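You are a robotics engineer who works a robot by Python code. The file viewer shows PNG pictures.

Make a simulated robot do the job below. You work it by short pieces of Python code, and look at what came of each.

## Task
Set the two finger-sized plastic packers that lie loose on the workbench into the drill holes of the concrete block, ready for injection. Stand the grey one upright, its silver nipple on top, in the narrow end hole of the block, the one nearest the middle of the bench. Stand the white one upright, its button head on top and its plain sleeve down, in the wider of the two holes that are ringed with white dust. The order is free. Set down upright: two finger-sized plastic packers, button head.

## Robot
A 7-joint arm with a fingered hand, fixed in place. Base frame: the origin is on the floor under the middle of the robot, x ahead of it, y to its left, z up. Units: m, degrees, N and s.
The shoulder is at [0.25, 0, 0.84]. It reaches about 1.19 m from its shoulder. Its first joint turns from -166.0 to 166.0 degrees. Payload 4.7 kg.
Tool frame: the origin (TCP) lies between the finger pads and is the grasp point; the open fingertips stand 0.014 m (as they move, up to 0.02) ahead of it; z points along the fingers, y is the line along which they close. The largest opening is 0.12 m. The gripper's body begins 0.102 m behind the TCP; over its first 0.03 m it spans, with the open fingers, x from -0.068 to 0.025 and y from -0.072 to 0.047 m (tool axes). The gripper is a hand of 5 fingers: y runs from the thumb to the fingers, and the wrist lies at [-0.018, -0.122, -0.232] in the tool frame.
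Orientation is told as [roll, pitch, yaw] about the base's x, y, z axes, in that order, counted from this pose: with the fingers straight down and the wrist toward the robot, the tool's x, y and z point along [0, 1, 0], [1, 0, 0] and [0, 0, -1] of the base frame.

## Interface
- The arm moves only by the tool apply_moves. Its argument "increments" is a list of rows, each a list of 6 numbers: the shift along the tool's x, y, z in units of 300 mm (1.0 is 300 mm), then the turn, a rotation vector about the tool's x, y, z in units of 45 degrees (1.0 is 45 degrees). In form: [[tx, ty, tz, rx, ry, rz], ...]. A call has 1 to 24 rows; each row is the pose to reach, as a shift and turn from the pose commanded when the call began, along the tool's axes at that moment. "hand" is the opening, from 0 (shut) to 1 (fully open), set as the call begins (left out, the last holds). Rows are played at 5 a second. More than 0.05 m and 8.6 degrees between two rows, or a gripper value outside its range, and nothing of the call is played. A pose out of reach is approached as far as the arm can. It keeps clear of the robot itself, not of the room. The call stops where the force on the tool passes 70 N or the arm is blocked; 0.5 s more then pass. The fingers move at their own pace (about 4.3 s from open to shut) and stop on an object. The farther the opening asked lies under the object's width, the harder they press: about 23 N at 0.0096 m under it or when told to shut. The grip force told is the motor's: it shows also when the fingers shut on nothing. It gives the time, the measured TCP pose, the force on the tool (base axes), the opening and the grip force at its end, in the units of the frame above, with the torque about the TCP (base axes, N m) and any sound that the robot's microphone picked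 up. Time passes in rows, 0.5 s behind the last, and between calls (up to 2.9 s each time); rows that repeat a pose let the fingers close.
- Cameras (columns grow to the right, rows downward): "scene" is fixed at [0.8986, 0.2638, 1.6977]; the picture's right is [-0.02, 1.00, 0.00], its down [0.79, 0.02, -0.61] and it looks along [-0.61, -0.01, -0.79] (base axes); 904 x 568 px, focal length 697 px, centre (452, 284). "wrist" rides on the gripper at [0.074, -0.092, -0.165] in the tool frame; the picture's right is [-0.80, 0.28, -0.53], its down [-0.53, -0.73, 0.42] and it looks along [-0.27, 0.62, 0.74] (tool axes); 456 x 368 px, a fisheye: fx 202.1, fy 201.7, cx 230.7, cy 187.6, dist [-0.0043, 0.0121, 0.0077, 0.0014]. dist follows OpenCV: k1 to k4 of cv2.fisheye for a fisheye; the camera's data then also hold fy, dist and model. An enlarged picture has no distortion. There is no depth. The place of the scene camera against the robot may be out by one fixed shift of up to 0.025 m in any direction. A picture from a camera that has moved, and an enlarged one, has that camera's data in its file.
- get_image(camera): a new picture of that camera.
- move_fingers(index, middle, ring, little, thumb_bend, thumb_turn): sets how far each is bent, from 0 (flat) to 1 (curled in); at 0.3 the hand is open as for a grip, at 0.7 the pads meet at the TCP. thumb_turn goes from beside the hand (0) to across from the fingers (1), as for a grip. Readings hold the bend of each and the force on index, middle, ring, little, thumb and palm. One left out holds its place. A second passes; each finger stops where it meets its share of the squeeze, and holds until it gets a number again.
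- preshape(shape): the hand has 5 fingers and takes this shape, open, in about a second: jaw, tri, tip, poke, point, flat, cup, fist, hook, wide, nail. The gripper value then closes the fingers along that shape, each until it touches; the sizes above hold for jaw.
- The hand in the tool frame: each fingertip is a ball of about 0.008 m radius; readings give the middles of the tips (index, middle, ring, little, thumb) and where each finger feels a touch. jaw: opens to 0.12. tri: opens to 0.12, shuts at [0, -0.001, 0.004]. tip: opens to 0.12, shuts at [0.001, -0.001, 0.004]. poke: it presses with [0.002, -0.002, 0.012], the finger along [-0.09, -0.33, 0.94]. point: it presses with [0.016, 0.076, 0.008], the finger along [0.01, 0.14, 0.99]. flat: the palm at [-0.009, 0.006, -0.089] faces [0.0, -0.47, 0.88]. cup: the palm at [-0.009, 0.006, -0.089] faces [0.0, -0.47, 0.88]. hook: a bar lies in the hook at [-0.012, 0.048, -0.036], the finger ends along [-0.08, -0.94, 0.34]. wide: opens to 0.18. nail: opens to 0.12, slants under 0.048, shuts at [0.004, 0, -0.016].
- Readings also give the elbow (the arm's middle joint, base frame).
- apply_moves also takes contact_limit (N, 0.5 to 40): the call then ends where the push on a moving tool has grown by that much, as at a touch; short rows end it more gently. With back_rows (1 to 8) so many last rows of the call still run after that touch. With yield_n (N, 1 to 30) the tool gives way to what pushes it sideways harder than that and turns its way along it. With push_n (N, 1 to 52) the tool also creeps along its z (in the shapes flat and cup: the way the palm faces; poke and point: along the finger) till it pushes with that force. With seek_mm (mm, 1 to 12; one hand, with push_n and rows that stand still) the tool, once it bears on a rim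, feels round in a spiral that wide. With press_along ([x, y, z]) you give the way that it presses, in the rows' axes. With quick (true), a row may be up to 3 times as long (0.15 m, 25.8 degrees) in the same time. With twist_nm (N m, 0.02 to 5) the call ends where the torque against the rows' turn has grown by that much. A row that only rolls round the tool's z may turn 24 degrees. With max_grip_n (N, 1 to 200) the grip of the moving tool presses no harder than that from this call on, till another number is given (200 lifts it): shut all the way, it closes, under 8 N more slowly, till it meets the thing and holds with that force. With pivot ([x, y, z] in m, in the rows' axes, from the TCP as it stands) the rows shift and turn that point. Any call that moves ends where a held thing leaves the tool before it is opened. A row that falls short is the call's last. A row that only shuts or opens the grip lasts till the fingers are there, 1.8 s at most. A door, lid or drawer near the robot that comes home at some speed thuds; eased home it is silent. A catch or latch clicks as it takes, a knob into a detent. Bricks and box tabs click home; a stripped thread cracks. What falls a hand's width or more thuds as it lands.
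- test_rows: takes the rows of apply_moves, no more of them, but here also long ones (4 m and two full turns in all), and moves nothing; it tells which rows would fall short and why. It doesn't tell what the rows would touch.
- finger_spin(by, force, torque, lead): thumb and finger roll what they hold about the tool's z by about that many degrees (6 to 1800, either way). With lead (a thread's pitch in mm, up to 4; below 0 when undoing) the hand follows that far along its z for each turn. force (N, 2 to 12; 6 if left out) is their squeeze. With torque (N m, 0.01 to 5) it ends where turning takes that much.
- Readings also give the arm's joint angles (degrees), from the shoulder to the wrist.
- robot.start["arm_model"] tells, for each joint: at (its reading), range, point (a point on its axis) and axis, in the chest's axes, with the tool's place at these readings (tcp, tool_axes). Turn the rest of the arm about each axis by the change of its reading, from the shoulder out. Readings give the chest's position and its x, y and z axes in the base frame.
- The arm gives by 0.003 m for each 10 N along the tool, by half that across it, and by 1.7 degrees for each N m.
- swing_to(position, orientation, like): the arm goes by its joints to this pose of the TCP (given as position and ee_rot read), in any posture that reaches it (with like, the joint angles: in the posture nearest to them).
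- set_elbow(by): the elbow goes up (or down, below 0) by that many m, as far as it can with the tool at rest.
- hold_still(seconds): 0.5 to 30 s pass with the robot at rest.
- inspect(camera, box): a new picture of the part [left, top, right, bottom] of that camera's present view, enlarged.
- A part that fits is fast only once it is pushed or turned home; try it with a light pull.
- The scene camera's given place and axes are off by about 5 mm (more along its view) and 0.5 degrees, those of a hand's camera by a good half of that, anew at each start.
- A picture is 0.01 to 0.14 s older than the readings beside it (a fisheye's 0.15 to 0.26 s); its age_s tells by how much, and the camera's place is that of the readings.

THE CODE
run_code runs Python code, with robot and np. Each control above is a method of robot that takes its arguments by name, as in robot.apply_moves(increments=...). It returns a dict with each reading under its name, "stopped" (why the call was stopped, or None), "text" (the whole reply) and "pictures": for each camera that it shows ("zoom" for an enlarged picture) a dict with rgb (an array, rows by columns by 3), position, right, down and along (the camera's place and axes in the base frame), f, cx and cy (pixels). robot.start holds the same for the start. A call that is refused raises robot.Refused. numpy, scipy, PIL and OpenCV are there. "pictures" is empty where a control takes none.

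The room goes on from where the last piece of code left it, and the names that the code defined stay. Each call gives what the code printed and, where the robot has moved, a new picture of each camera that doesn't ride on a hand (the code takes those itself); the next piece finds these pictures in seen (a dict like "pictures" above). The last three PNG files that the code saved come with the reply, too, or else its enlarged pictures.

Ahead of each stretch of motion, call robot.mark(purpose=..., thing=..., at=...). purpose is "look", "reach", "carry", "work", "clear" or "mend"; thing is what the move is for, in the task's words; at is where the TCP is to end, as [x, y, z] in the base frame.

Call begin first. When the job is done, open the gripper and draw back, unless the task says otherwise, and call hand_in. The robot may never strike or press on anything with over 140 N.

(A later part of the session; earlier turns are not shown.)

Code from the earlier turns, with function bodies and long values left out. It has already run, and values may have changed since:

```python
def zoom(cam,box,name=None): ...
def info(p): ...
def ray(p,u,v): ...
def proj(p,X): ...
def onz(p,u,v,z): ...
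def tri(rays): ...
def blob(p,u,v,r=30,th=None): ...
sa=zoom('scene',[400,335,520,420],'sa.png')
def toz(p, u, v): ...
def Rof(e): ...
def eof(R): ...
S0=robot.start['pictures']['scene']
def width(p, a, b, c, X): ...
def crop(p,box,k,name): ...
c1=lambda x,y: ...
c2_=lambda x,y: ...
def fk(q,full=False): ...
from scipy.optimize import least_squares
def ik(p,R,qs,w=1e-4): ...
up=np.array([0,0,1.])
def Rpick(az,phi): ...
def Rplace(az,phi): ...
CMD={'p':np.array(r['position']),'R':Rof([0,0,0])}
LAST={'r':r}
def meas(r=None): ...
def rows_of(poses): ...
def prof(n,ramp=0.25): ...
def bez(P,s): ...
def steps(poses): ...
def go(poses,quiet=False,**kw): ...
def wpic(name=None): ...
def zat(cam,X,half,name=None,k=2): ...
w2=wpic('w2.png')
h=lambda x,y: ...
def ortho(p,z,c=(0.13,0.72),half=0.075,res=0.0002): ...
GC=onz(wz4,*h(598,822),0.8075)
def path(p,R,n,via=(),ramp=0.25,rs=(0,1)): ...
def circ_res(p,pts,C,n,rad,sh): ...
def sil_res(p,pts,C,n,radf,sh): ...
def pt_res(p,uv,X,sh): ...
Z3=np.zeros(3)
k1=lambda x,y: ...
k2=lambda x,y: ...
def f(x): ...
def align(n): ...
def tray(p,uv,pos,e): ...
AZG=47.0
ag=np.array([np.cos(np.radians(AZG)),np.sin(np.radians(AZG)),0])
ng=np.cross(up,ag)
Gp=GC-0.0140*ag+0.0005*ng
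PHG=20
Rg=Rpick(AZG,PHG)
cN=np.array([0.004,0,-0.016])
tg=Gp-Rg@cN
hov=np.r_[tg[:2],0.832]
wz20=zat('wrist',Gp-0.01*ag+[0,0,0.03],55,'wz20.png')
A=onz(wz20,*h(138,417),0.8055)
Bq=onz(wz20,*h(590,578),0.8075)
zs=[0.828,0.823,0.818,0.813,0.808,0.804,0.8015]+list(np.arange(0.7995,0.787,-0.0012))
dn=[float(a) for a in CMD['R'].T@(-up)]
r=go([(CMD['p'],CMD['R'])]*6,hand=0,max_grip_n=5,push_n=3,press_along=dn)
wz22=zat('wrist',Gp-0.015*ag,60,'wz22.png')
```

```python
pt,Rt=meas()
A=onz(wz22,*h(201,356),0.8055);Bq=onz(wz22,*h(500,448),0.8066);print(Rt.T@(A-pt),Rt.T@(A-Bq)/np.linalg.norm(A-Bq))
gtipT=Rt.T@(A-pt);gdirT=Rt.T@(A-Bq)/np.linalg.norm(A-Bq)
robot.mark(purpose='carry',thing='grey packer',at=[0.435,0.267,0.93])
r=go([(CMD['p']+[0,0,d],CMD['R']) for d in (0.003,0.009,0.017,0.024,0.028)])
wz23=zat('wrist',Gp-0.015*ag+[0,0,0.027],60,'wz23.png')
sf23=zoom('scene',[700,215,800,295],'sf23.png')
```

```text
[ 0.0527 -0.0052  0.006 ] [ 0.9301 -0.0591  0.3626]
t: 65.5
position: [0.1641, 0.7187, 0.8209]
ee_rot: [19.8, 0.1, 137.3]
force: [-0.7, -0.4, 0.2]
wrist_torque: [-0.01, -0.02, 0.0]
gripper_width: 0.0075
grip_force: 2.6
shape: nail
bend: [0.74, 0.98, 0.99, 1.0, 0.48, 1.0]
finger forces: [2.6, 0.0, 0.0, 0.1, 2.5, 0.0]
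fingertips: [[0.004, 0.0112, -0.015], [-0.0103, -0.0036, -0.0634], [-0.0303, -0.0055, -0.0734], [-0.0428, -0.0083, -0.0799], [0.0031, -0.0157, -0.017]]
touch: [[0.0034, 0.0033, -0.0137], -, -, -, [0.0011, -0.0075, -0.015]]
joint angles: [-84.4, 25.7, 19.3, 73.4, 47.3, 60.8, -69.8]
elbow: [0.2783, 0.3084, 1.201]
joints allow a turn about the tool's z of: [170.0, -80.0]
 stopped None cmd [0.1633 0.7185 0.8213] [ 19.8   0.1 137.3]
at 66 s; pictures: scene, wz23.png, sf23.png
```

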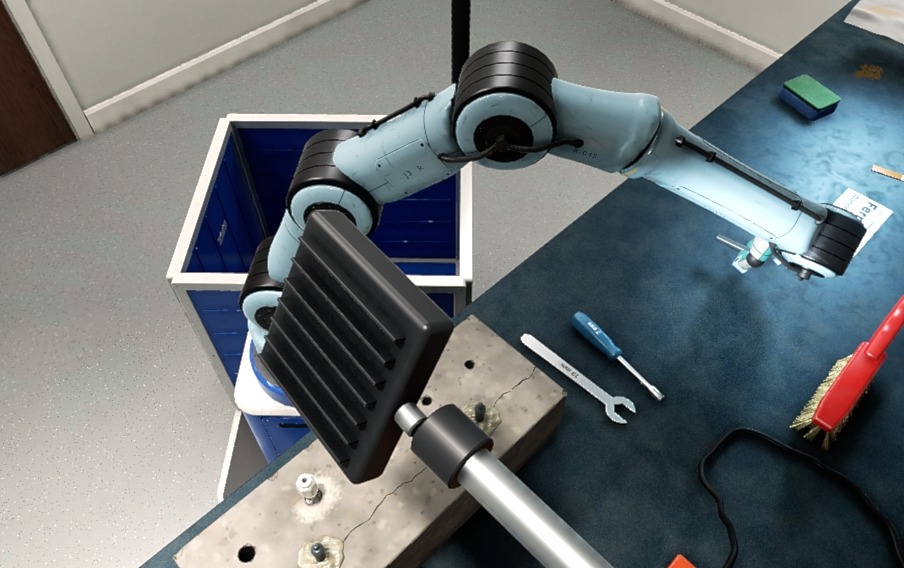

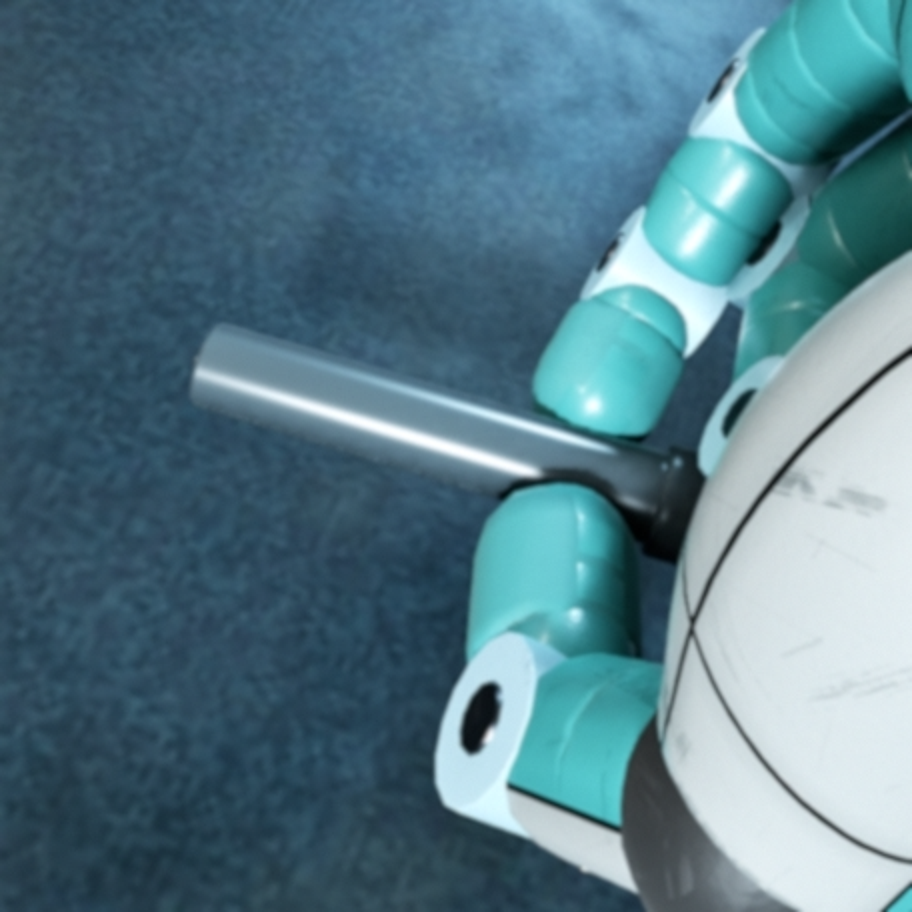

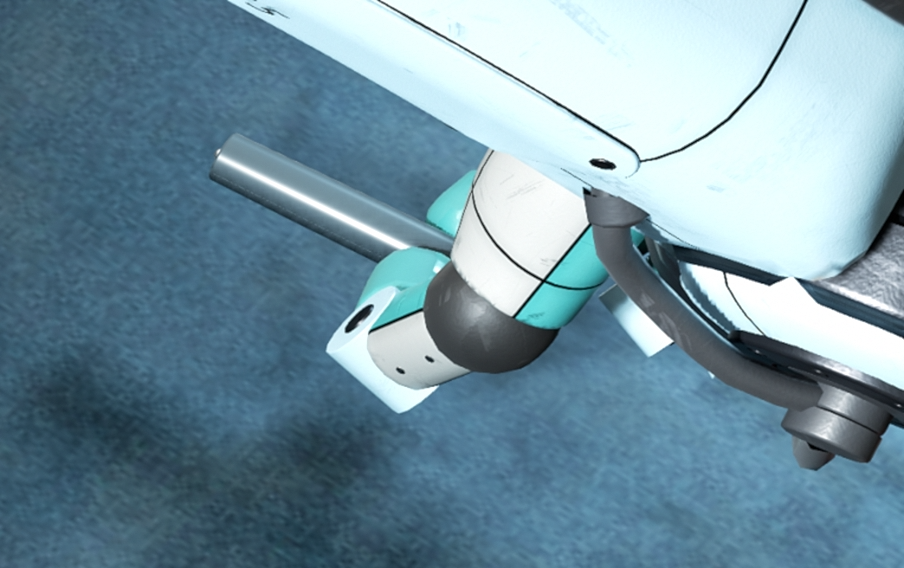

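```python
r=robot.hold_still(seconds=1.0);LAST['r']=r;print(r['text'])
wz24=zat('wrist',Gp-0.015*ag+[0,0,0.027],60,'wz24.png')
sf24=zoom('scene',[700,215,800,295],'sf24.png')
H1=onz(sa,460+451/8,150+421/8,0.9085);print(H1)
AZ1=-60
Rq=Rplace(AZ1,PHG);Rq=align(Rq@-gdirT)@Rq
tgt=np.r_[H1[:2],0.935]-Rq@gtipT;print(tgt,eof(Rq))
ps=path(tgt,Rq,22,via=[(0.18,0.68,0.98),(0.38,0.34,1.06)],ramp=0.28,rs=(0.02,0.95));print(steps(ps))
print(robot.test_rows(increments=rows_of(ps))['text'])
q=np.array(LAST['r']['joint angles'])
for p,R in ps[1::2]+[(tgt-[0,0,0.065],Rq)]:
    q,e=ik(p,R,q);print(p.round(3),q.round(0),round(e,3),'wrist',(p+R@[-0.018,-0.122,-0.232]).round(3),'cam',(p+R@[0.074,-0.092,-0.165]).round(3),'tip',(p+R@gtipT).round(3))
print('crate corner',tri([ray(S0,468,118),ray(w2,*h(86,404))]),onz(S0,470,280,0.6),onz(S0,470,280,0.75))
```

```text
t: 66.5
position: [0.1641, 0.7187, 0.821]
ee_rot: [19.9, 0.1, 137.3]
force: [0.1, -0.3, 0.4]
mean force: [0.1, 0.02, -0.26]
wrist_torque: [0.02, 0.0, -0.02]
gripper_width: 0.0075
grip_force: 3.3
shape: nail
bend: [0.74, 0.98, 0.99, 1.0, 0.48, 1.0]
finger forces: [2.7, 0.0, 0.0, 0.1, 2.5, 0.0]
fingertips: [[0.004, 0.0112, -0.015], [-0.0103, -0.0036, -0.0634], [-0.0303, -0.0055, -0.0734], [-0.0428, -0.0083, -0.0799], [0.0031, -0.0157, -0.017]]
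touch: [[0.0024, 0.0038, -0.0136], -, -, -, [0.0021, -0.0078, -0.0148]]
joint angles: [-84.4, 25.7, 19.3, 73.3, 47.3, 60.9, -69.9]
elbow: [0.2783, 0.3084, 1.201]
chest position: [0.25, -0.0003, 0.8386]
chest axes: [[1.0, 0.0, -0.0001], [0.0, 1.0, -0.0002], [0.0001, 0.0002, 1.0]]
[0.4221 0.2769 0.9085]
[0.4307 0.2663 0.9865] [-68.7017  -3.3904  29.9616]
(np.float64(0.03635406856198643), np.float64(8.620771413106397))
every row is in reach
fingertips at the last pose, as now bent (base frame): [[0.431, 0.284, 0.988], [0.397, 0.311, 1.018], [0.393, 0.31, 1.04], [0.39, 0.31, 1.055], [0.407, 0.272, 0.989]]
[0.165 0.714 0.836] [-84.  25.  19.  74.  46.  61. -68.] 0.0 wrist [0.317 0.701 1.05 ] cam [0.221 0.641 1.017] tip [0.134 0.673 0.848]
[0.175 0.696 0.869] [-86.  19.  18.  77.  37.  57. -57.] 0.0 wrist [0.297 0.671 1.101] cam [0.2   0.621 1.056] tip [0.137 0.659 0.877]
[0.197 0.657 0.912] [-89.  11.  16.  83.  20.  53. -38.] 0.0 wrist [0.265 0.619 1.163] cam [0.172 0.585 1.101] tip [0.153 0.626 0.913]
[0.227 0.603 0.95 ] [-92.   4.  16.  88.  -1.  54. -15.] 0.0 wrist [0.23  0.563 1.209] cam [0.148 0.544 1.127] tip [0.18  0.581 0.94 ]
[0.261 0.545 0.977] [-96.  -2.  16.  92. -21.  61.   5.] 0.0 wrist [0.198 0.515 1.23 ] cam [0.134 0.509 1.131] tip [0.214 0.532 0.957]
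[0.297 0.484 0.997] [-99.  -7.  17.  96. -36.  71.  21.] 0.0 wrist [0.174 0.478 1.229] cam [0.134 0.48  1.118] tip [0.253 0.48  0.967]
[0.333 0.423 1.01 ] [-101.  -10.   18.  101.  -47.   82.   33.] 0.0 wrist [0.162 0.449 1.208] cam [0.15  0.454 1.091] tip [0.298 0.426 0.97 ]
[0.371 0.361 1.014] [-101.  -12.   21.  107.  -55.   92.   44.] 0.0 wrist [0.168 0.427 1.168] cam [0.184 0.43  1.051] tip [0.347 0.369 0.967]
[0.404 0.308 1.008] [-98. -14.  24. 112. -60. 100.  53.] 0.0 wrist [0.189 0.411 1.119] cam [0.227 0.407 1.007] tip [0.39  0.318 0.957]
[0.424 0.277 0.995] [-96. -15.  26. 115. -62. 102.  58.] 0.0 wrist [0.208 0.395 1.089] cam [0.254 0.388 0.981] tip [0.415 0.288 0.943]
[0.431 0.266 0.986] [-95. -16.  26. 117. -63. 100.  59.] 0.0 wrist [0.215 0.384 1.08 ] cam [0.261 0.377 0.972] tip [0.422 0.277 0.935]
[0.431 0.266 0.921] [-95. -14.  31. 119. -61.  96.  67.] 0.0 wrist [0.215 0.384 1.015] cam [0.261 0.377 0.907] tip [0.422 0.277 0.87 ]
crate corner (array([-0.3532,  0.2732,  0.6838]), [np.float64(0.004893133156109306), np.float64(0.004893133156109458)]) [0.0377 0.2817 0.6   ] [0.1554 0.2793 0.75  ]
at 67 s; pictures: scene, wz24.png, sf24.png
```

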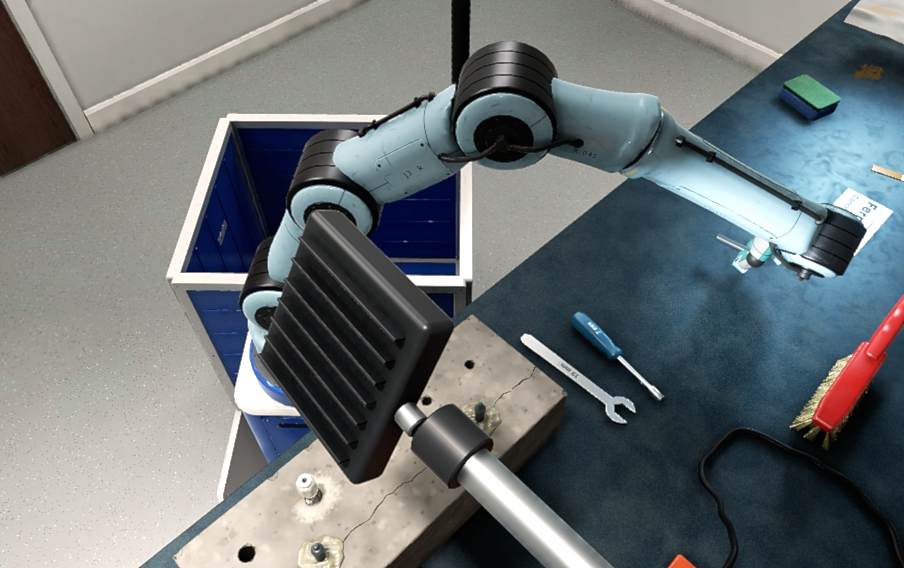

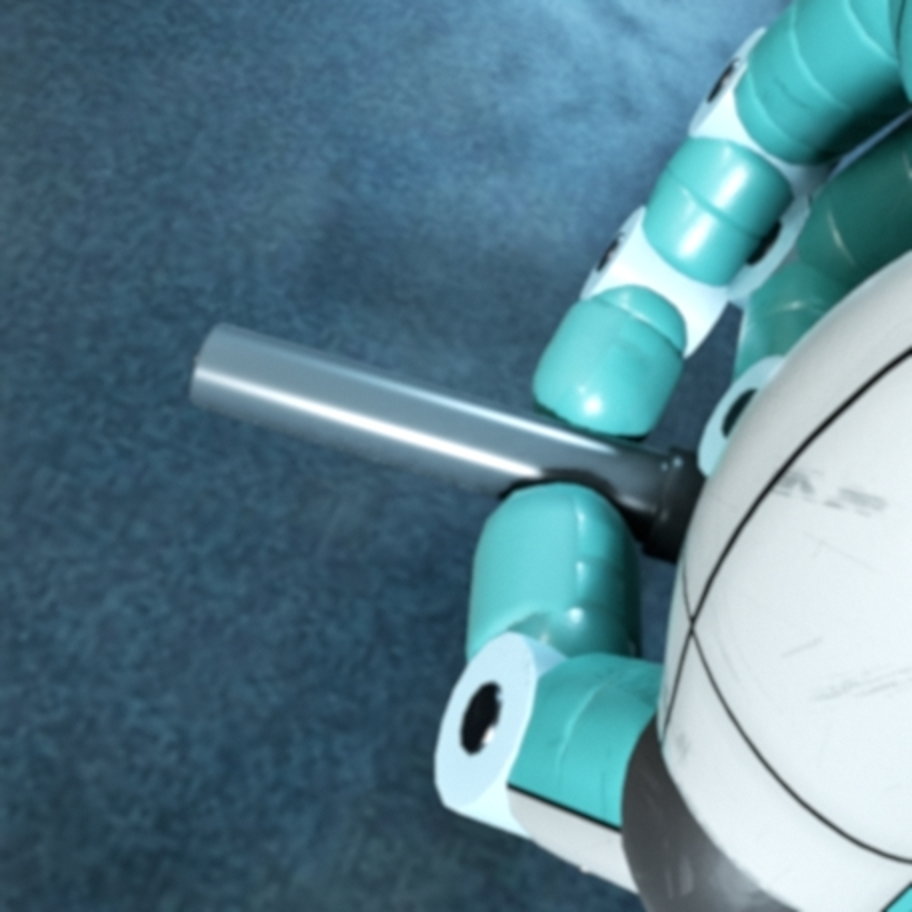

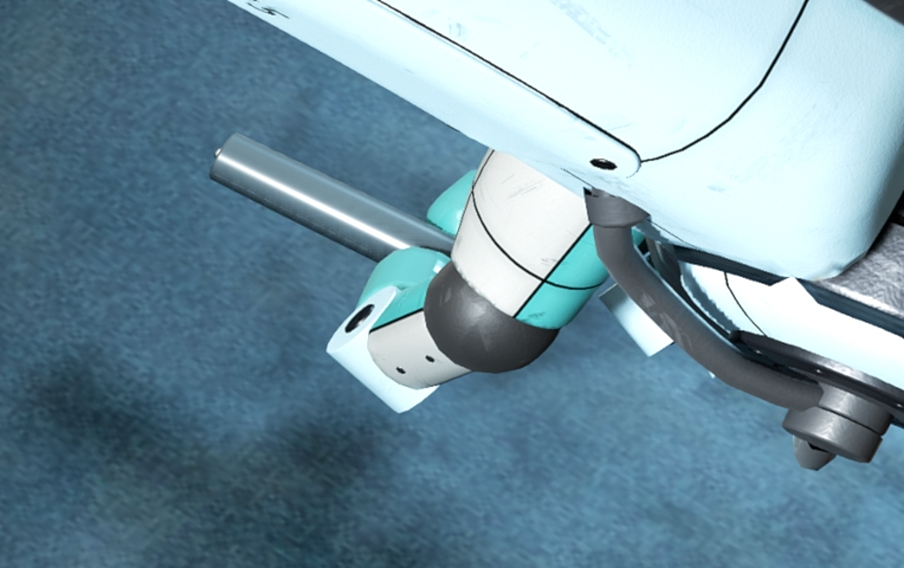

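```python
AZ1=-52
Rq=Rplace(AZ1,PHG);Rq=align(Rq@-gdirT)@Rq
tgt=np.r_[H1[:2],0.935]-Rq@gtipT
ps=path(tgt,Rq,24,via=[(0.18,0.68,0.97),(0.38,0.34,1.05)],ramp=0.3,rs=(0.01,0.98));print(steps(ps))
r=go(ps)
pt,Rt=meas();print('tip',pt+Rt@gtipT)
wz25=zat('wrist',np.r_[H1[:2],0.925],26,'wz25.png');info(wz25)
wz25c=zat('wrist',np.r_[H1[:2],0.972],46,'wz25c.png')
sf25=zoom('scene',[420,295,520,389]);info(sf25)
print(proj(sf25,H1),proj(sf25,pt))
crop(sf25,(340,80,560,470),3,'c1.png')
```

```text
(np.float64(0.033760137167402886), np.float64(7.464894580386822))
t: 71.8
position: [0.4322, 0.2663, 0.9847]
ee_rot: [-68.8, -2.9, 37.9]
force: [0.1, 0.0, -0.3]
wrist_torque: [0.03, 0.04, 0.01]
gripper_width: 0.0064
grip_force: 3.2
shape: nail
bend: [0.74, 0.98, 0.99, 1.0, 0.48, 1.0]
finger forces: [3.8, 0.1, 0.0, 0.1, 3.8, 0.0]
fingertips: [[0.0034, 0.0095, -0.0152], [-0.0103, -0.0036, -0.0634], [-0.0303, -0.0055, -0.0734], [-0.0428, -0.0083, -0.0799], [0.0019, -0.0162, -0.0165]]
touch: [[0.0038, 0.004, -0.0135], -, -, -, [0.0034, -0.0076, -0.0145]]
joint angles: [-97.6, -19.8, 26.2, 120.7, -65.9, 96.3, 56.6]
elbow: [0.2496, -0.0129, 1.3067]
joints allow a turn about the tool's z of: [40.0, -160.0]
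 stopped None cmd [0.4321 0.2676 0.9865] [-68.7017  -3.3904  37.9616]
tip [0.4219 0.2753 0.9332]
{'position': array([0.2488, 0.3523, 0.972 ]), 'right': array([0.0608, 0.2994, 0.9522]), 'down': array([-0.2308, -0.9238,  0.3053]), 'along': array([ 0.9711, -0.2384,  0.013 ]), 'f': 1566.3, 'cx': 727.3, 'cy': 97.5, 'age_s': 0.203} (456, 456, 3)
{'position': array([0.8986, 0.2638, 1.6977]), 'right': array([-0.021 ,  0.9998,  0.    ]), 'down': array([ 0.7904,  0.0166, -0.6123]), 'along': array([-0.6122, -0.0129, -0.7906]), 'f': 4210.1, 'cx': 343.2, 'cy': -66.5, 'age_s': 0.047} (568, 904, 3)
[449.6184 424.7986] [404.1501 270.4725]
at 72 s; pictures: scene, wz25.png, wz25c.png, c1.png
```

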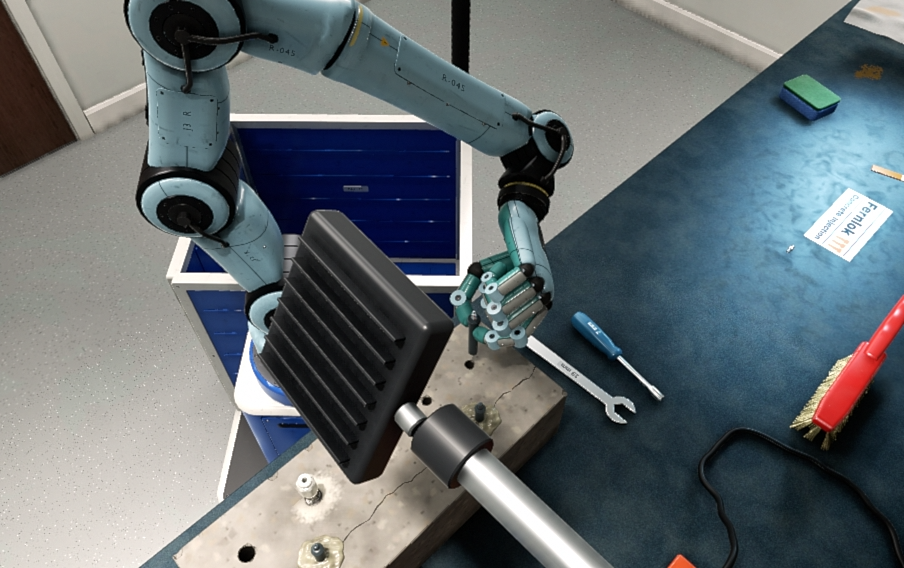

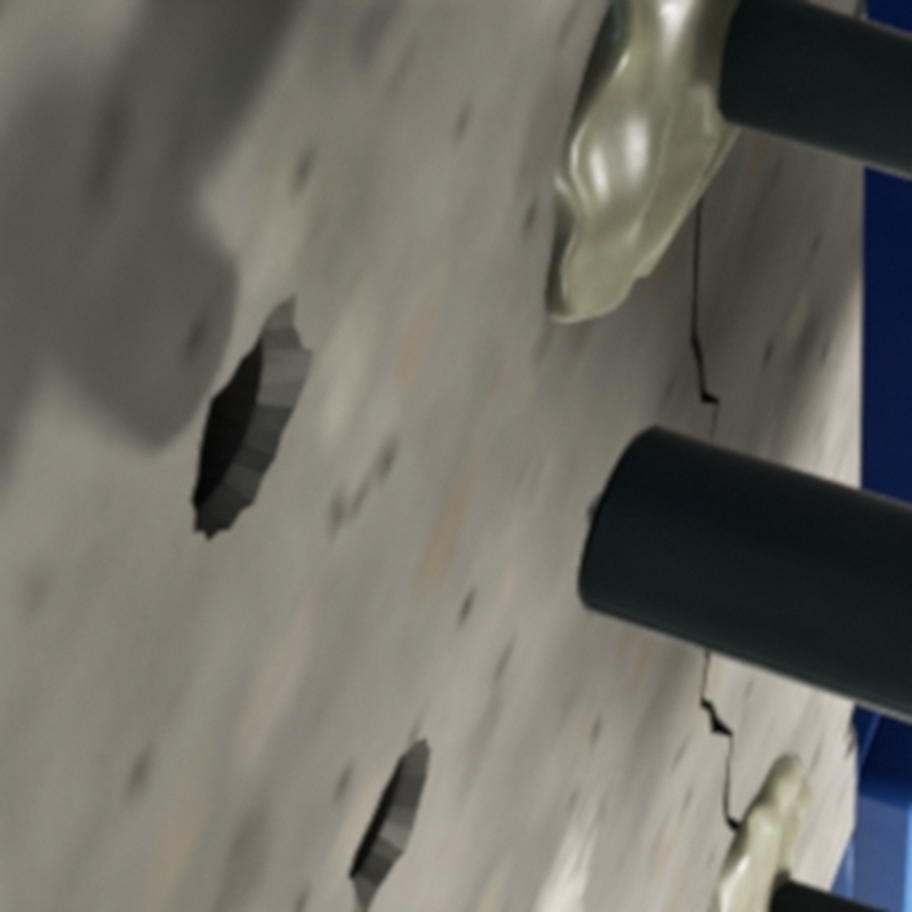

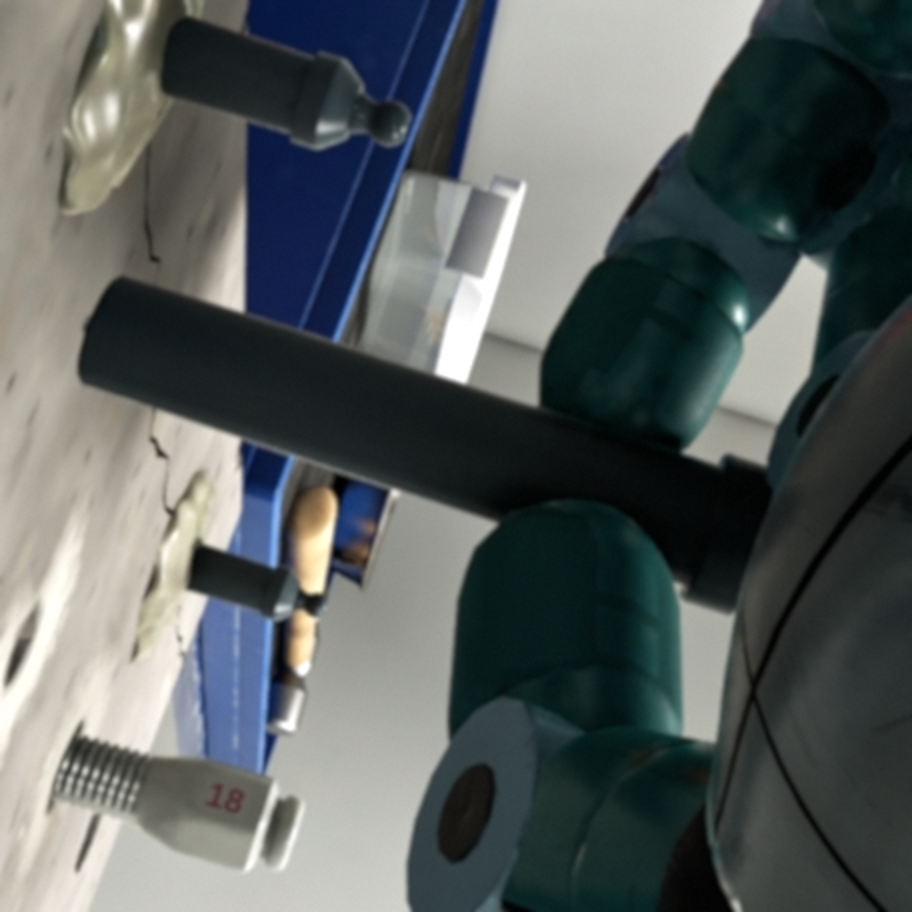

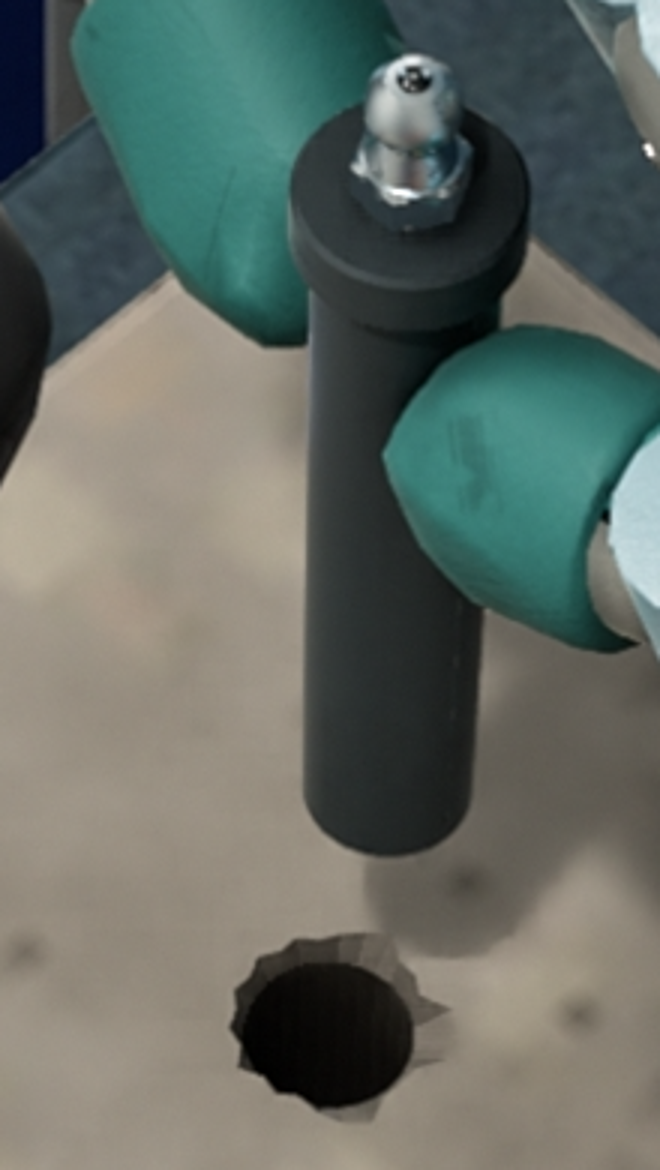

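```python
k3=lambda x,y:(340+x/3,80+y/3);k4=lambda x,y:(460+x/8,150+y/8)
hs=[k4(*a) for a in [(203,420),(235,300),(320,232),(440,207),(540,222),(630,275),(690,360),(701,420),(660,545),(560,613),(450,636)]]
hw=[h(*a) for a in [(261,345),(260,380),(253,412),(240,445),(222,480),(205,500)]]
Bb,e=tri([ray(sf25,*k3(388,786)),ray(wz25,*h(621,517))]);print('bottom',Bb,e)
o,d=ray(sf25,*k3(388,786));sh1=2*((Bb-o)-d*((Bb-o)@d));print('shift',sh1)
def sray(p,u,v): o,d=ray(p,u,v);return o+sh1,d
Bb,e=tri([sray(sf25,*k3(388,786)),ray(wz25,*h(621,517))]);print('bottom',Bb,e)
s=least_squares(lambda x:1000*np.array(circ_res(sa,hs,x[:3],up,x[3],sh1)+circ_res(wz25,hw,x[:3],up,x[3],Z3)),np.r_[H1+sh1,0.006],x_scale=0.001);print('hole',s.x,s.fun.round(2));Hh=s.x[:3]
print('hole px',proj(wz25,Hh)*2)
print('spike',tri([sray(sa,*k4(808,348)),ray(wz25,*h(311,351))]),tri([sray(sa,*k4(808,348)),ray(wz25,*h(294,297))]))
print('dots',tri([sray(sa,452,327),ray(wz25,*h(385,462))]),tri([sray(sa,607,194),ray(wz25,*h(302,170))]))
def f(x):
    n=np.r_[x[:2],1];n/=np.linalg.norm(n)
    return 1000*np.array(pt_res(sf25,k3(413,78),Bb+x[2]*n,sh1)+pt_res(sf25,k3(410,197),Bb+(x[2]-0.0125)*n,sh1)+pt_res(wz25c,h(703,527),Bb+(x[2]-0.0175)*n,Z3)+[(x[2]-0.0815)*0.5])
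s=least_squares(f,[0,0,0.0815]);print('axis',np.degrees(s.x[:2]),s.x[2],s.fun.round(2))
n=np.r_[s.x[:2],1];n/=np.linalg.norm(n)
print('tip-hole',Bb-Hh,'grip',Rt.T@(Bb+0.0545*n-pt))
```

```text
bottom [0.4164 0.2794 0.9342] [np.float64(0.0013167549968931937), np.float64(0.0013167549968931774)]
shift [-0.0009 -0.0024  0.0005]
bottom [0.4159 0.2782 0.9345] [np.float64(6.088854689467823e-17), np.float64(1.1210126175528405e-16)]
hole [0.4209 0.2745 0.9087 0.0062] [-0.12  0.06  0.02 -0.07 -0.04 -0.03  0.04  0.05  0.1  -0.04  0.   -0.27 -0.08  0.04  0.07  0.16  0.12]
hole px [216.0844 412.5531]
spike (array([0.4208, 0.2817, 0.9133]), [np.float64(0.0015742413399200052), np.float64(0.001574241339920085)]) (array([0.4205, 0.2832, 0.9118]), [np.float64(8.804566169368586e-05), np.float64(8.80456616935726e-05)])
dots (array([0.4498, 0.262 , 0.9102]), [np.float64(0.0002729051497900877), np.float64(0.0002729051497900248)]) (array([0.4197, 0.2917, 0.9109]), [np.float64(0.0006696791463319542), np.float64(0.0006696791463318351)])
axis [-3.7788  0.1214] 0.07923391896288917 [-0.32  0.26  0.23 -0.21  0.17  0.15  0.22  0.78  0.89 -1.13]
tip-hole [-0.005   0.0037  0.0258] grip [ 0.0036 -0.0081 -0.0219]
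at 72 s; pictures: none, as the robot has not moved
```

```python
def fitgrey(sf,wt,wc_,bs,ns,cs,bw,cw,gripT,hw,wh):
    pt,Rt=meas()
    def f(x):
        Hc=x[:3];Bc=x[3:6];n=np.r_[x[6:8],1];n/=np.linalg.norm(n);sh=x[8:11];rh,L=x[11:13]
        res=circ_res(sa,hs,Hc,up,rh,sh)+circ_res(wh,hw,Hc,up,rh,Z3)
        res+=pt_res(sf,bs,Bc,sh)+pt_res(wt,bw,Bc,Z3)+pt_res(sf,ns,Bc+L*n,sh)+pt_res(sf,cs,Bc+(L-0.0118)*n,sh)+list(0.5*np.array(pt_res(wc_,cw,Bc+(L-0.0168)*n,Z3)))
        res+=[(L-0.0807)*0.3]+list(0.12*np.cross(pt+Rt@gripT-Bc,n))+list(0.03*(sh-[0.006,-0.004,-0.003]))
        return 1000*np.array(res)
    s=least_squares(f,np.r_[0.427,0.272,0.906,0.423,0.275,0.933,0,0,0.006,-0.004,-0.002,0.0062,0.0807],x_scale=np.r_[[.001]*6,.01,.01,[.001]*5])
    x=s.x;n=np.r_[x[6:8],1];n/=np.linalg.norm(n)
    print(x,s.fun.round(2));print('tilt',np.degrees(x[6:8]),'tip-hole',x[3:6]-x[:3],'tipT',Rt.T@(x[3:6]-pt),'dirT',Rt.T@-n)
    return x[:3],x[3:6],n,x[8:11]
Hh,Bb,n,sh1=fitgrey(sf25,wz25,wz25c,k3(388,786),k3(413,78),k3(410,197),h(621,517),h(703,527),np.array([0.0036,-0.0018,-0.014]),hw,wz25)
print(gtipT,gdirT)
```

```text
[ 0.4282  0.271   0.9061  0.4239  0.2747  0.9327 -0.0441 -0.0023  0.0032 -0.0058 -0.0072  0.0061  0.0807] [-0.11  0.07  0.03 -0.07 -0.04 -0.03  0.04  0.04  0.09 -0.04  0.   -0.18 -0.07  0.02  0.04  0.13  0.09 -0.01  0.04  0.01  0.01  0.03 -0.02 -0.08  0.33  0.07 -0.02 -0.31
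  0.01 -0.03  0.03  0.29  0.01  0.23 -0.05  0.01 -0.08 -0.05 -0.13]
tilt [-2.5264 -0.1342] tip-hole [-0.0043  0.0036  0.0266] tipT [ 0.0526 -0.0041  0.0078] dirT [ 0.9228 -0.0144  0.385 ]
[ 0.0527 -0.0052  0.006 ] [ 0.9301 -0.0591  0.3626]
at 72 s; pictures: none, as the robot has not moved
```

```python
pt,Rt=meas();dR=align(n);gtipT=Rt.T@(Bb-pt)
newp=Hh+[0,0,0.0055]+dR@(pt-Bb);Rq2=dR@Rt
r=go(path(newp,Rq2,5,ramp=0.4,via=[np.r_[newp[:2],newp[2]+0.012]]))
pt,Rt=meas();print('tip-hole',pt+Rt@gtipT-Hh)
wz26=zat('wrist',np.r_[Hh[:2],0.915],22,'wz26.png')
wz26c=zat('wrist',np.r_[Hh[:2],0.95],46,'wz26c.png')
sf26=zoom('scene',[420,295,520,389])
crop(sf26,(340,80,560,470),3,'c1.png')
```

```text
t: 73.2
position: [0.4394, 0.2633, 0.9619]
ee_rot: [-67.6, -0.8, 37.7]
force: [-0.7, -0.4, -0.1]
wrist_torque: [-0.03, 0.02, 0.02]
gripper_width: 0.0064
grip_force: 3.1
shape: nail
bend: [0.74, 0.98, 0.99, 1.0, 0.48, 1.0]
finger forces: [3.8, 0.0, 0.0, 0.1, 3.8, 0.1]
fingertips: [[0.0034, 0.0095, -0.0152], [-0.0103, -0.0036, -0.0634], [-0.0303, -0.0055, -0.0734], [-0.0428, -0.0083, -0.0799], [0.0019, -0.0162, -0.0165]]
touch: [[0.0036, 0.004, -0.0135], -, -, -, [0.0037, -0.0075, -0.0144]]
joint angles: [-96.0, -19.8, 27.3, 121.7, -64.8, 93.0, 57.4]
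elbow: [0.2475, -0.007, 1.3061]
joints allow a turn about the tool's z of: [50.0, -170.0]
 stopped None cmd [0.4388 0.2628 0.9632] [-67.3551  -0.8247  37.853 ]
tip-hole [0.0008 0.0004 0.0041]
at 73 s; pictures: scene, wz26.png, wz26c.png, c1.png
```

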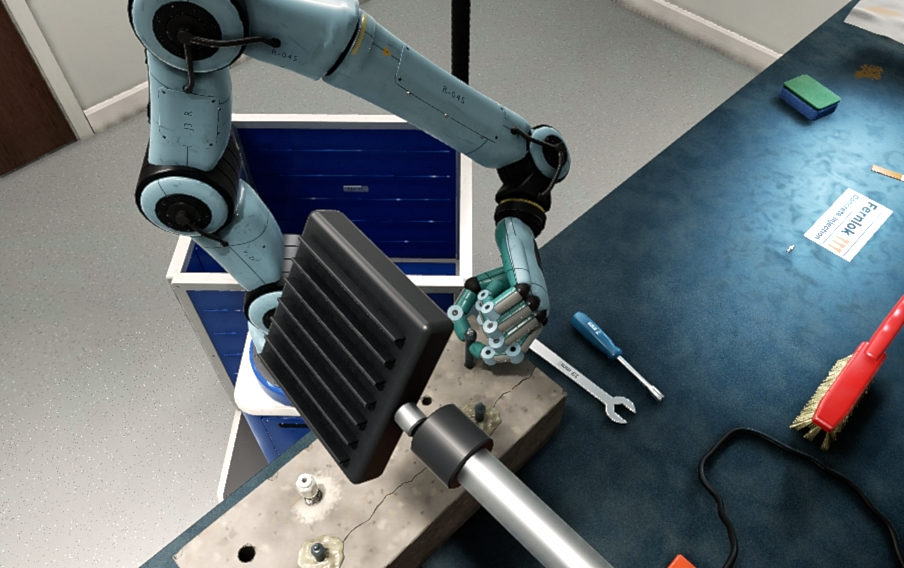

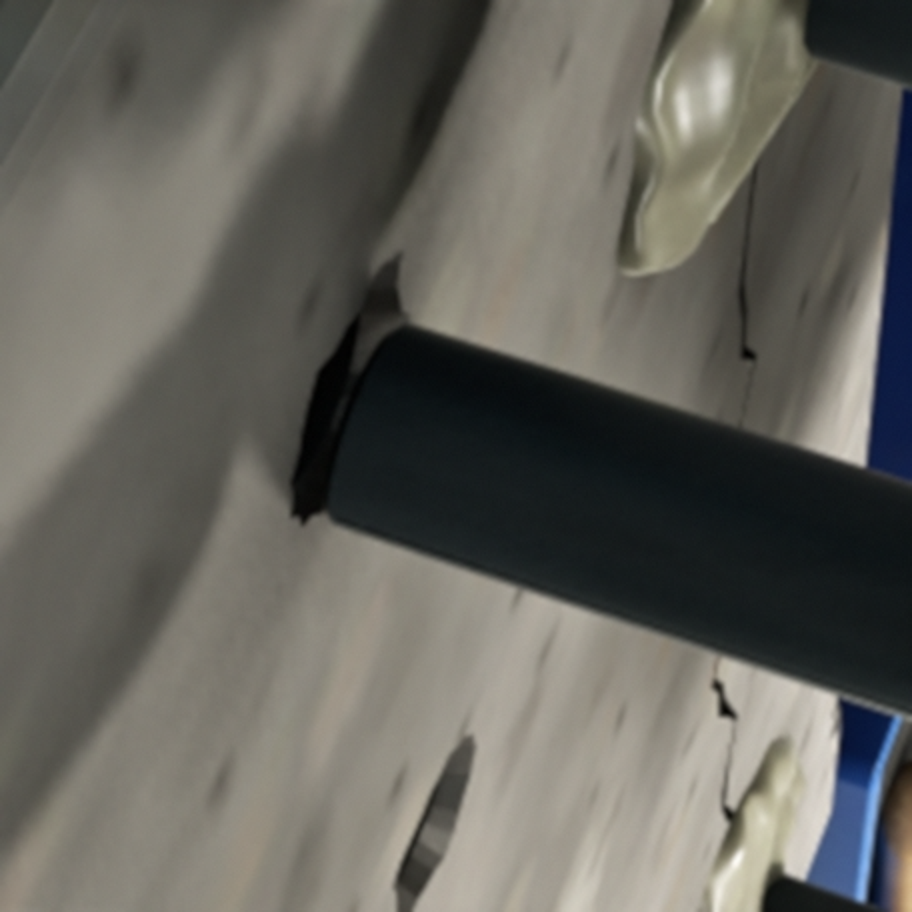

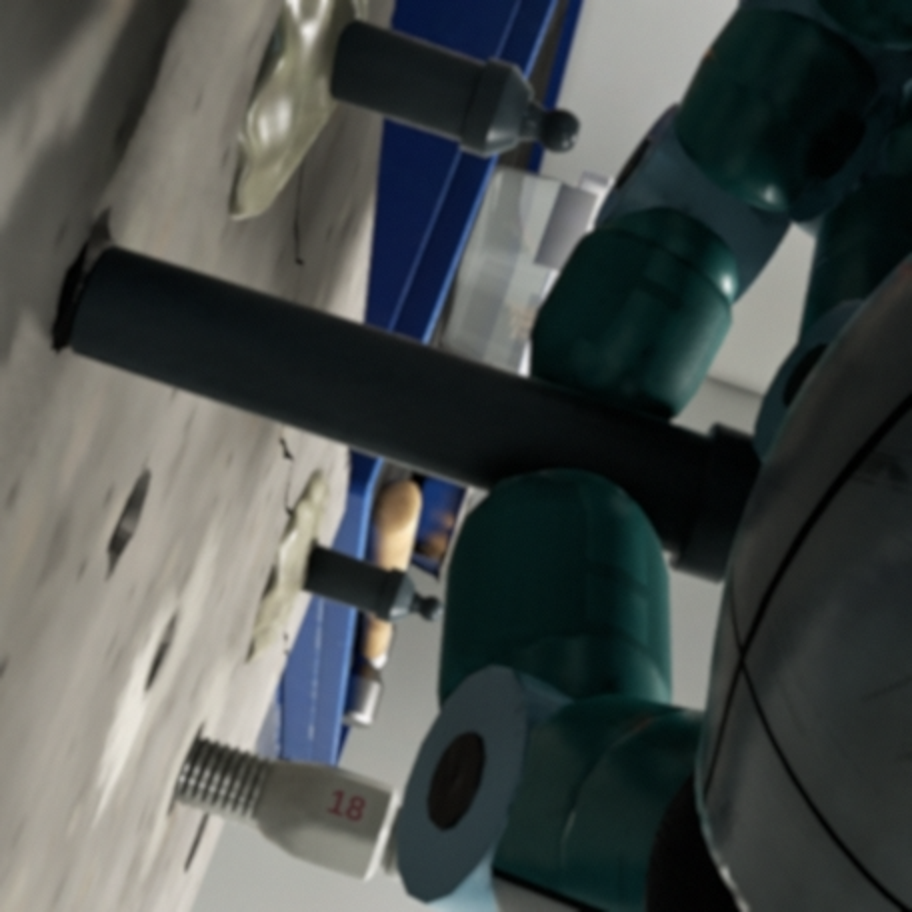

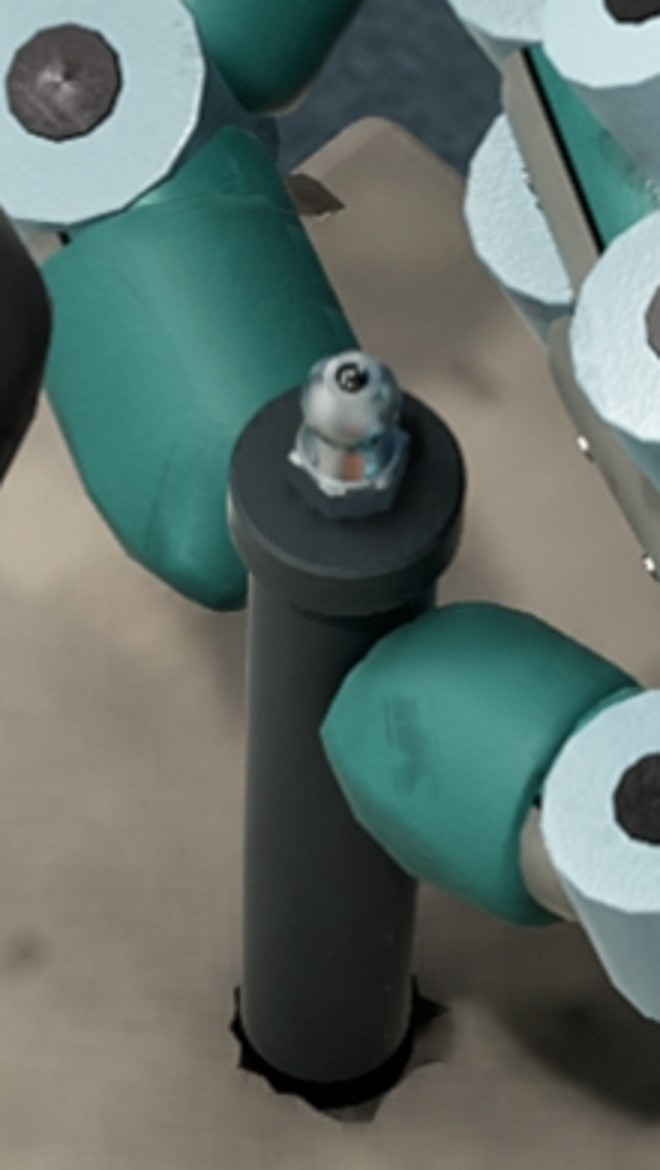

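```python
p1=CMD['p'].copy();R1=CMD['R'].copy()
r=go([(p1-[0,0,0.0013*i],R1) for i in range(1,11)],contact_limit=2.5)
pt,Rt=meas();print('tip-hole',pt+Rt@gtipT-Hh)
wz27c=zat('wrist',np.r_[Hh[:2],0.94],46,'wz27c.png')
sf27=zoom('scene',[420,295,520,389])
crop(sf27,(340,80,560,470),3,'c1.png')
```

```text
t: 75.6
position: [0.4375, 0.2614, 0.9491]
ee_rot: [-67.6, -0.8, 37.7]
force: [0.5, -0.5, -0.1]
wrist_torque: [-0.01, -0.03, -0.01]
gripper_width: 0.0065
grip_force: 3.3
shape: nail
bend: [0.74, 0.98, 0.99, 1.0, 0.48, 1.0]
finger forces: [3.9, 0.0, 0.0, 0.0, 3.7, 0.1]
fingertips: [[0.0034, 0.0095, -0.0152], [-0.0103, -0.0036, -0.0634], [-0.0303, -0.0055, -0.0734], [-0.0428, -0.0083, -0.0799], [0.0019, -0.0162, -0.0165]]
touch: [[0.0043, 0.004, -0.014], -, -, -, [0.0025, -0.0077, -0.0151]]
joint angles: [-96.1, -19.6, 28.2, 122.2, -64.6, 92.3, 58.9]
elbow: [0.2499, -0.0032, 1.3048]
joints allow a turn about the tool's z of: [50.0, -170.0]
 stopped None cmd [0.4388 0.2628 0.9502] [-67.3551  -0.8247  37.853 ]
tip-hole [-0.0011 -0.0015 -0.0087]
at 76 s; pictures: scene, wz27c.png, c1.png
```

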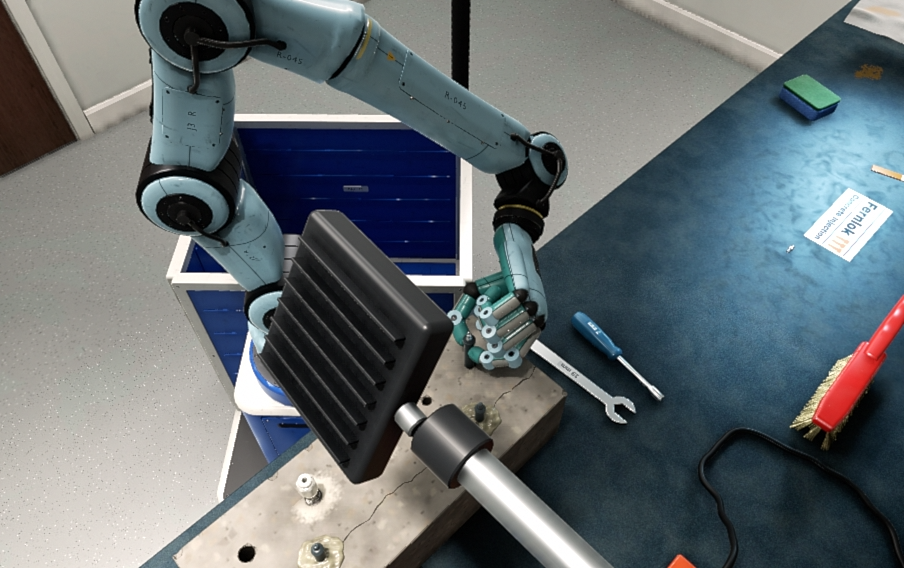

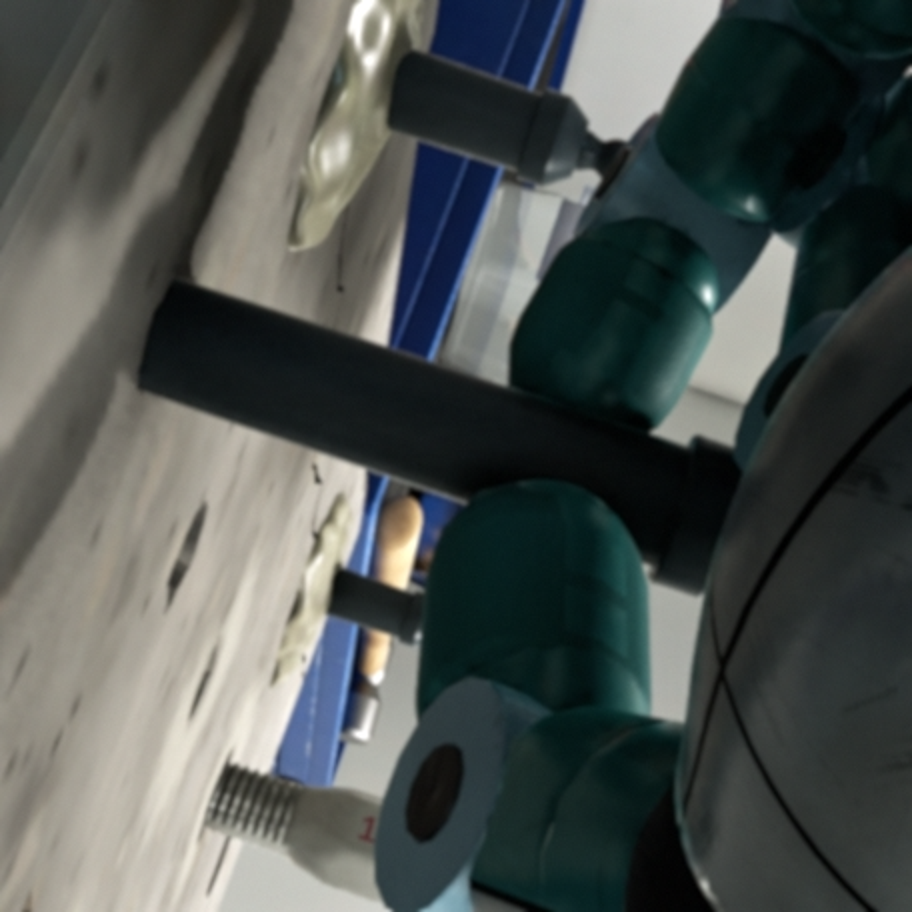

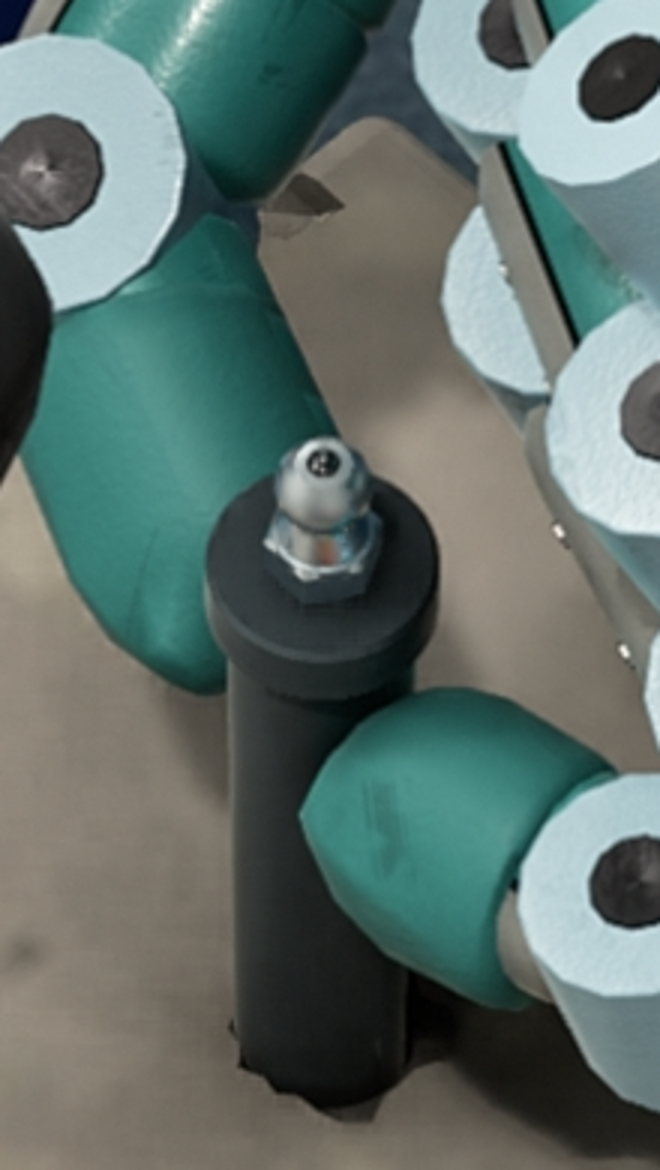

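```python
o,d=ray(sf27,*k3(323,463));o=o+sh1;zt_=Hh[2]-0.0090+0.0807;hdg=o+d*(zt_-o[2])/d[2];print('head off',hdg-Hh)
p1=CMD['p'].copy()
dxy=np.r_[np.clip(-(hdg-Hh)[:2]*0.7,-0.002,0.002),0]
dz=np.cumsum([0.0015]+[0.002]*10+[0.0012]*7)
r=go([(p1+dxy*min(1,(i+1)/3)-[0,0,d],R1) for i,d in enumerate(dz)],contact_limit=3)
pt,Rt=meas();print('tip-hole',pt+Rt@gtipT-Hh)
wz28c=zat('wrist',np.r_[Hh[:2],0.925],46,'wz28c.png')
sf28=zoom('scene',[420,295,520,389])
crop(sf28,(340,80,560,470),3,'c1.png')
```

```text
head off [-0.0015 -0.0018  0.0717]
t: 77.3
position: [0.4393, 0.2637, 0.9421]
ee_rot: [-67.5, -0.8, 37.7]
force: [-0.1, 0.4, -0.6]
wrist_torque: [0.0, -0.01, 0.01]
gripper_width: 0.0071
grip_force: 3.0
shape: nail
bend: [0.74, 0.97, 0.99, 1.0, 0.48, 1.0]
finger forces: [3.1, 0.0, 0.0, 0.1, 3.5, 0.1]
fingertips: [[0.0034, 0.0095, -0.0152], [-0.0103, -0.0036, -0.0634], [-0.0303, -0.0055, -0.0734], [-0.0446, -0.0082, -0.08], [0.0019, -0.0162, -0.0165]]
touch: [[0.0037, 0.0041, -0.0144], -, -, -, [0.0037, -0.0078, -0.0155]]
joint angles: [-95.8, -19.1, 28.8, 122.2, -64.8, 91.6, 59.8]
elbow: [0.2501, 0.0023, 1.3069]
joints allow a turn about the tool's z of: [50.0, -170.0]
 stopped stopped in row 6: the force on the tool changed by as much as was asked; the commanded pose now lies on the row's line, as far along as the tool got cmd [0.4393 0.2637 0.9421] [-67.5  -0.8  37.7]
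tip-hole [ 0.0006  0.0008 -0.0156]
at 77 s; pictures: scene, wz28c.png, c1.png
```

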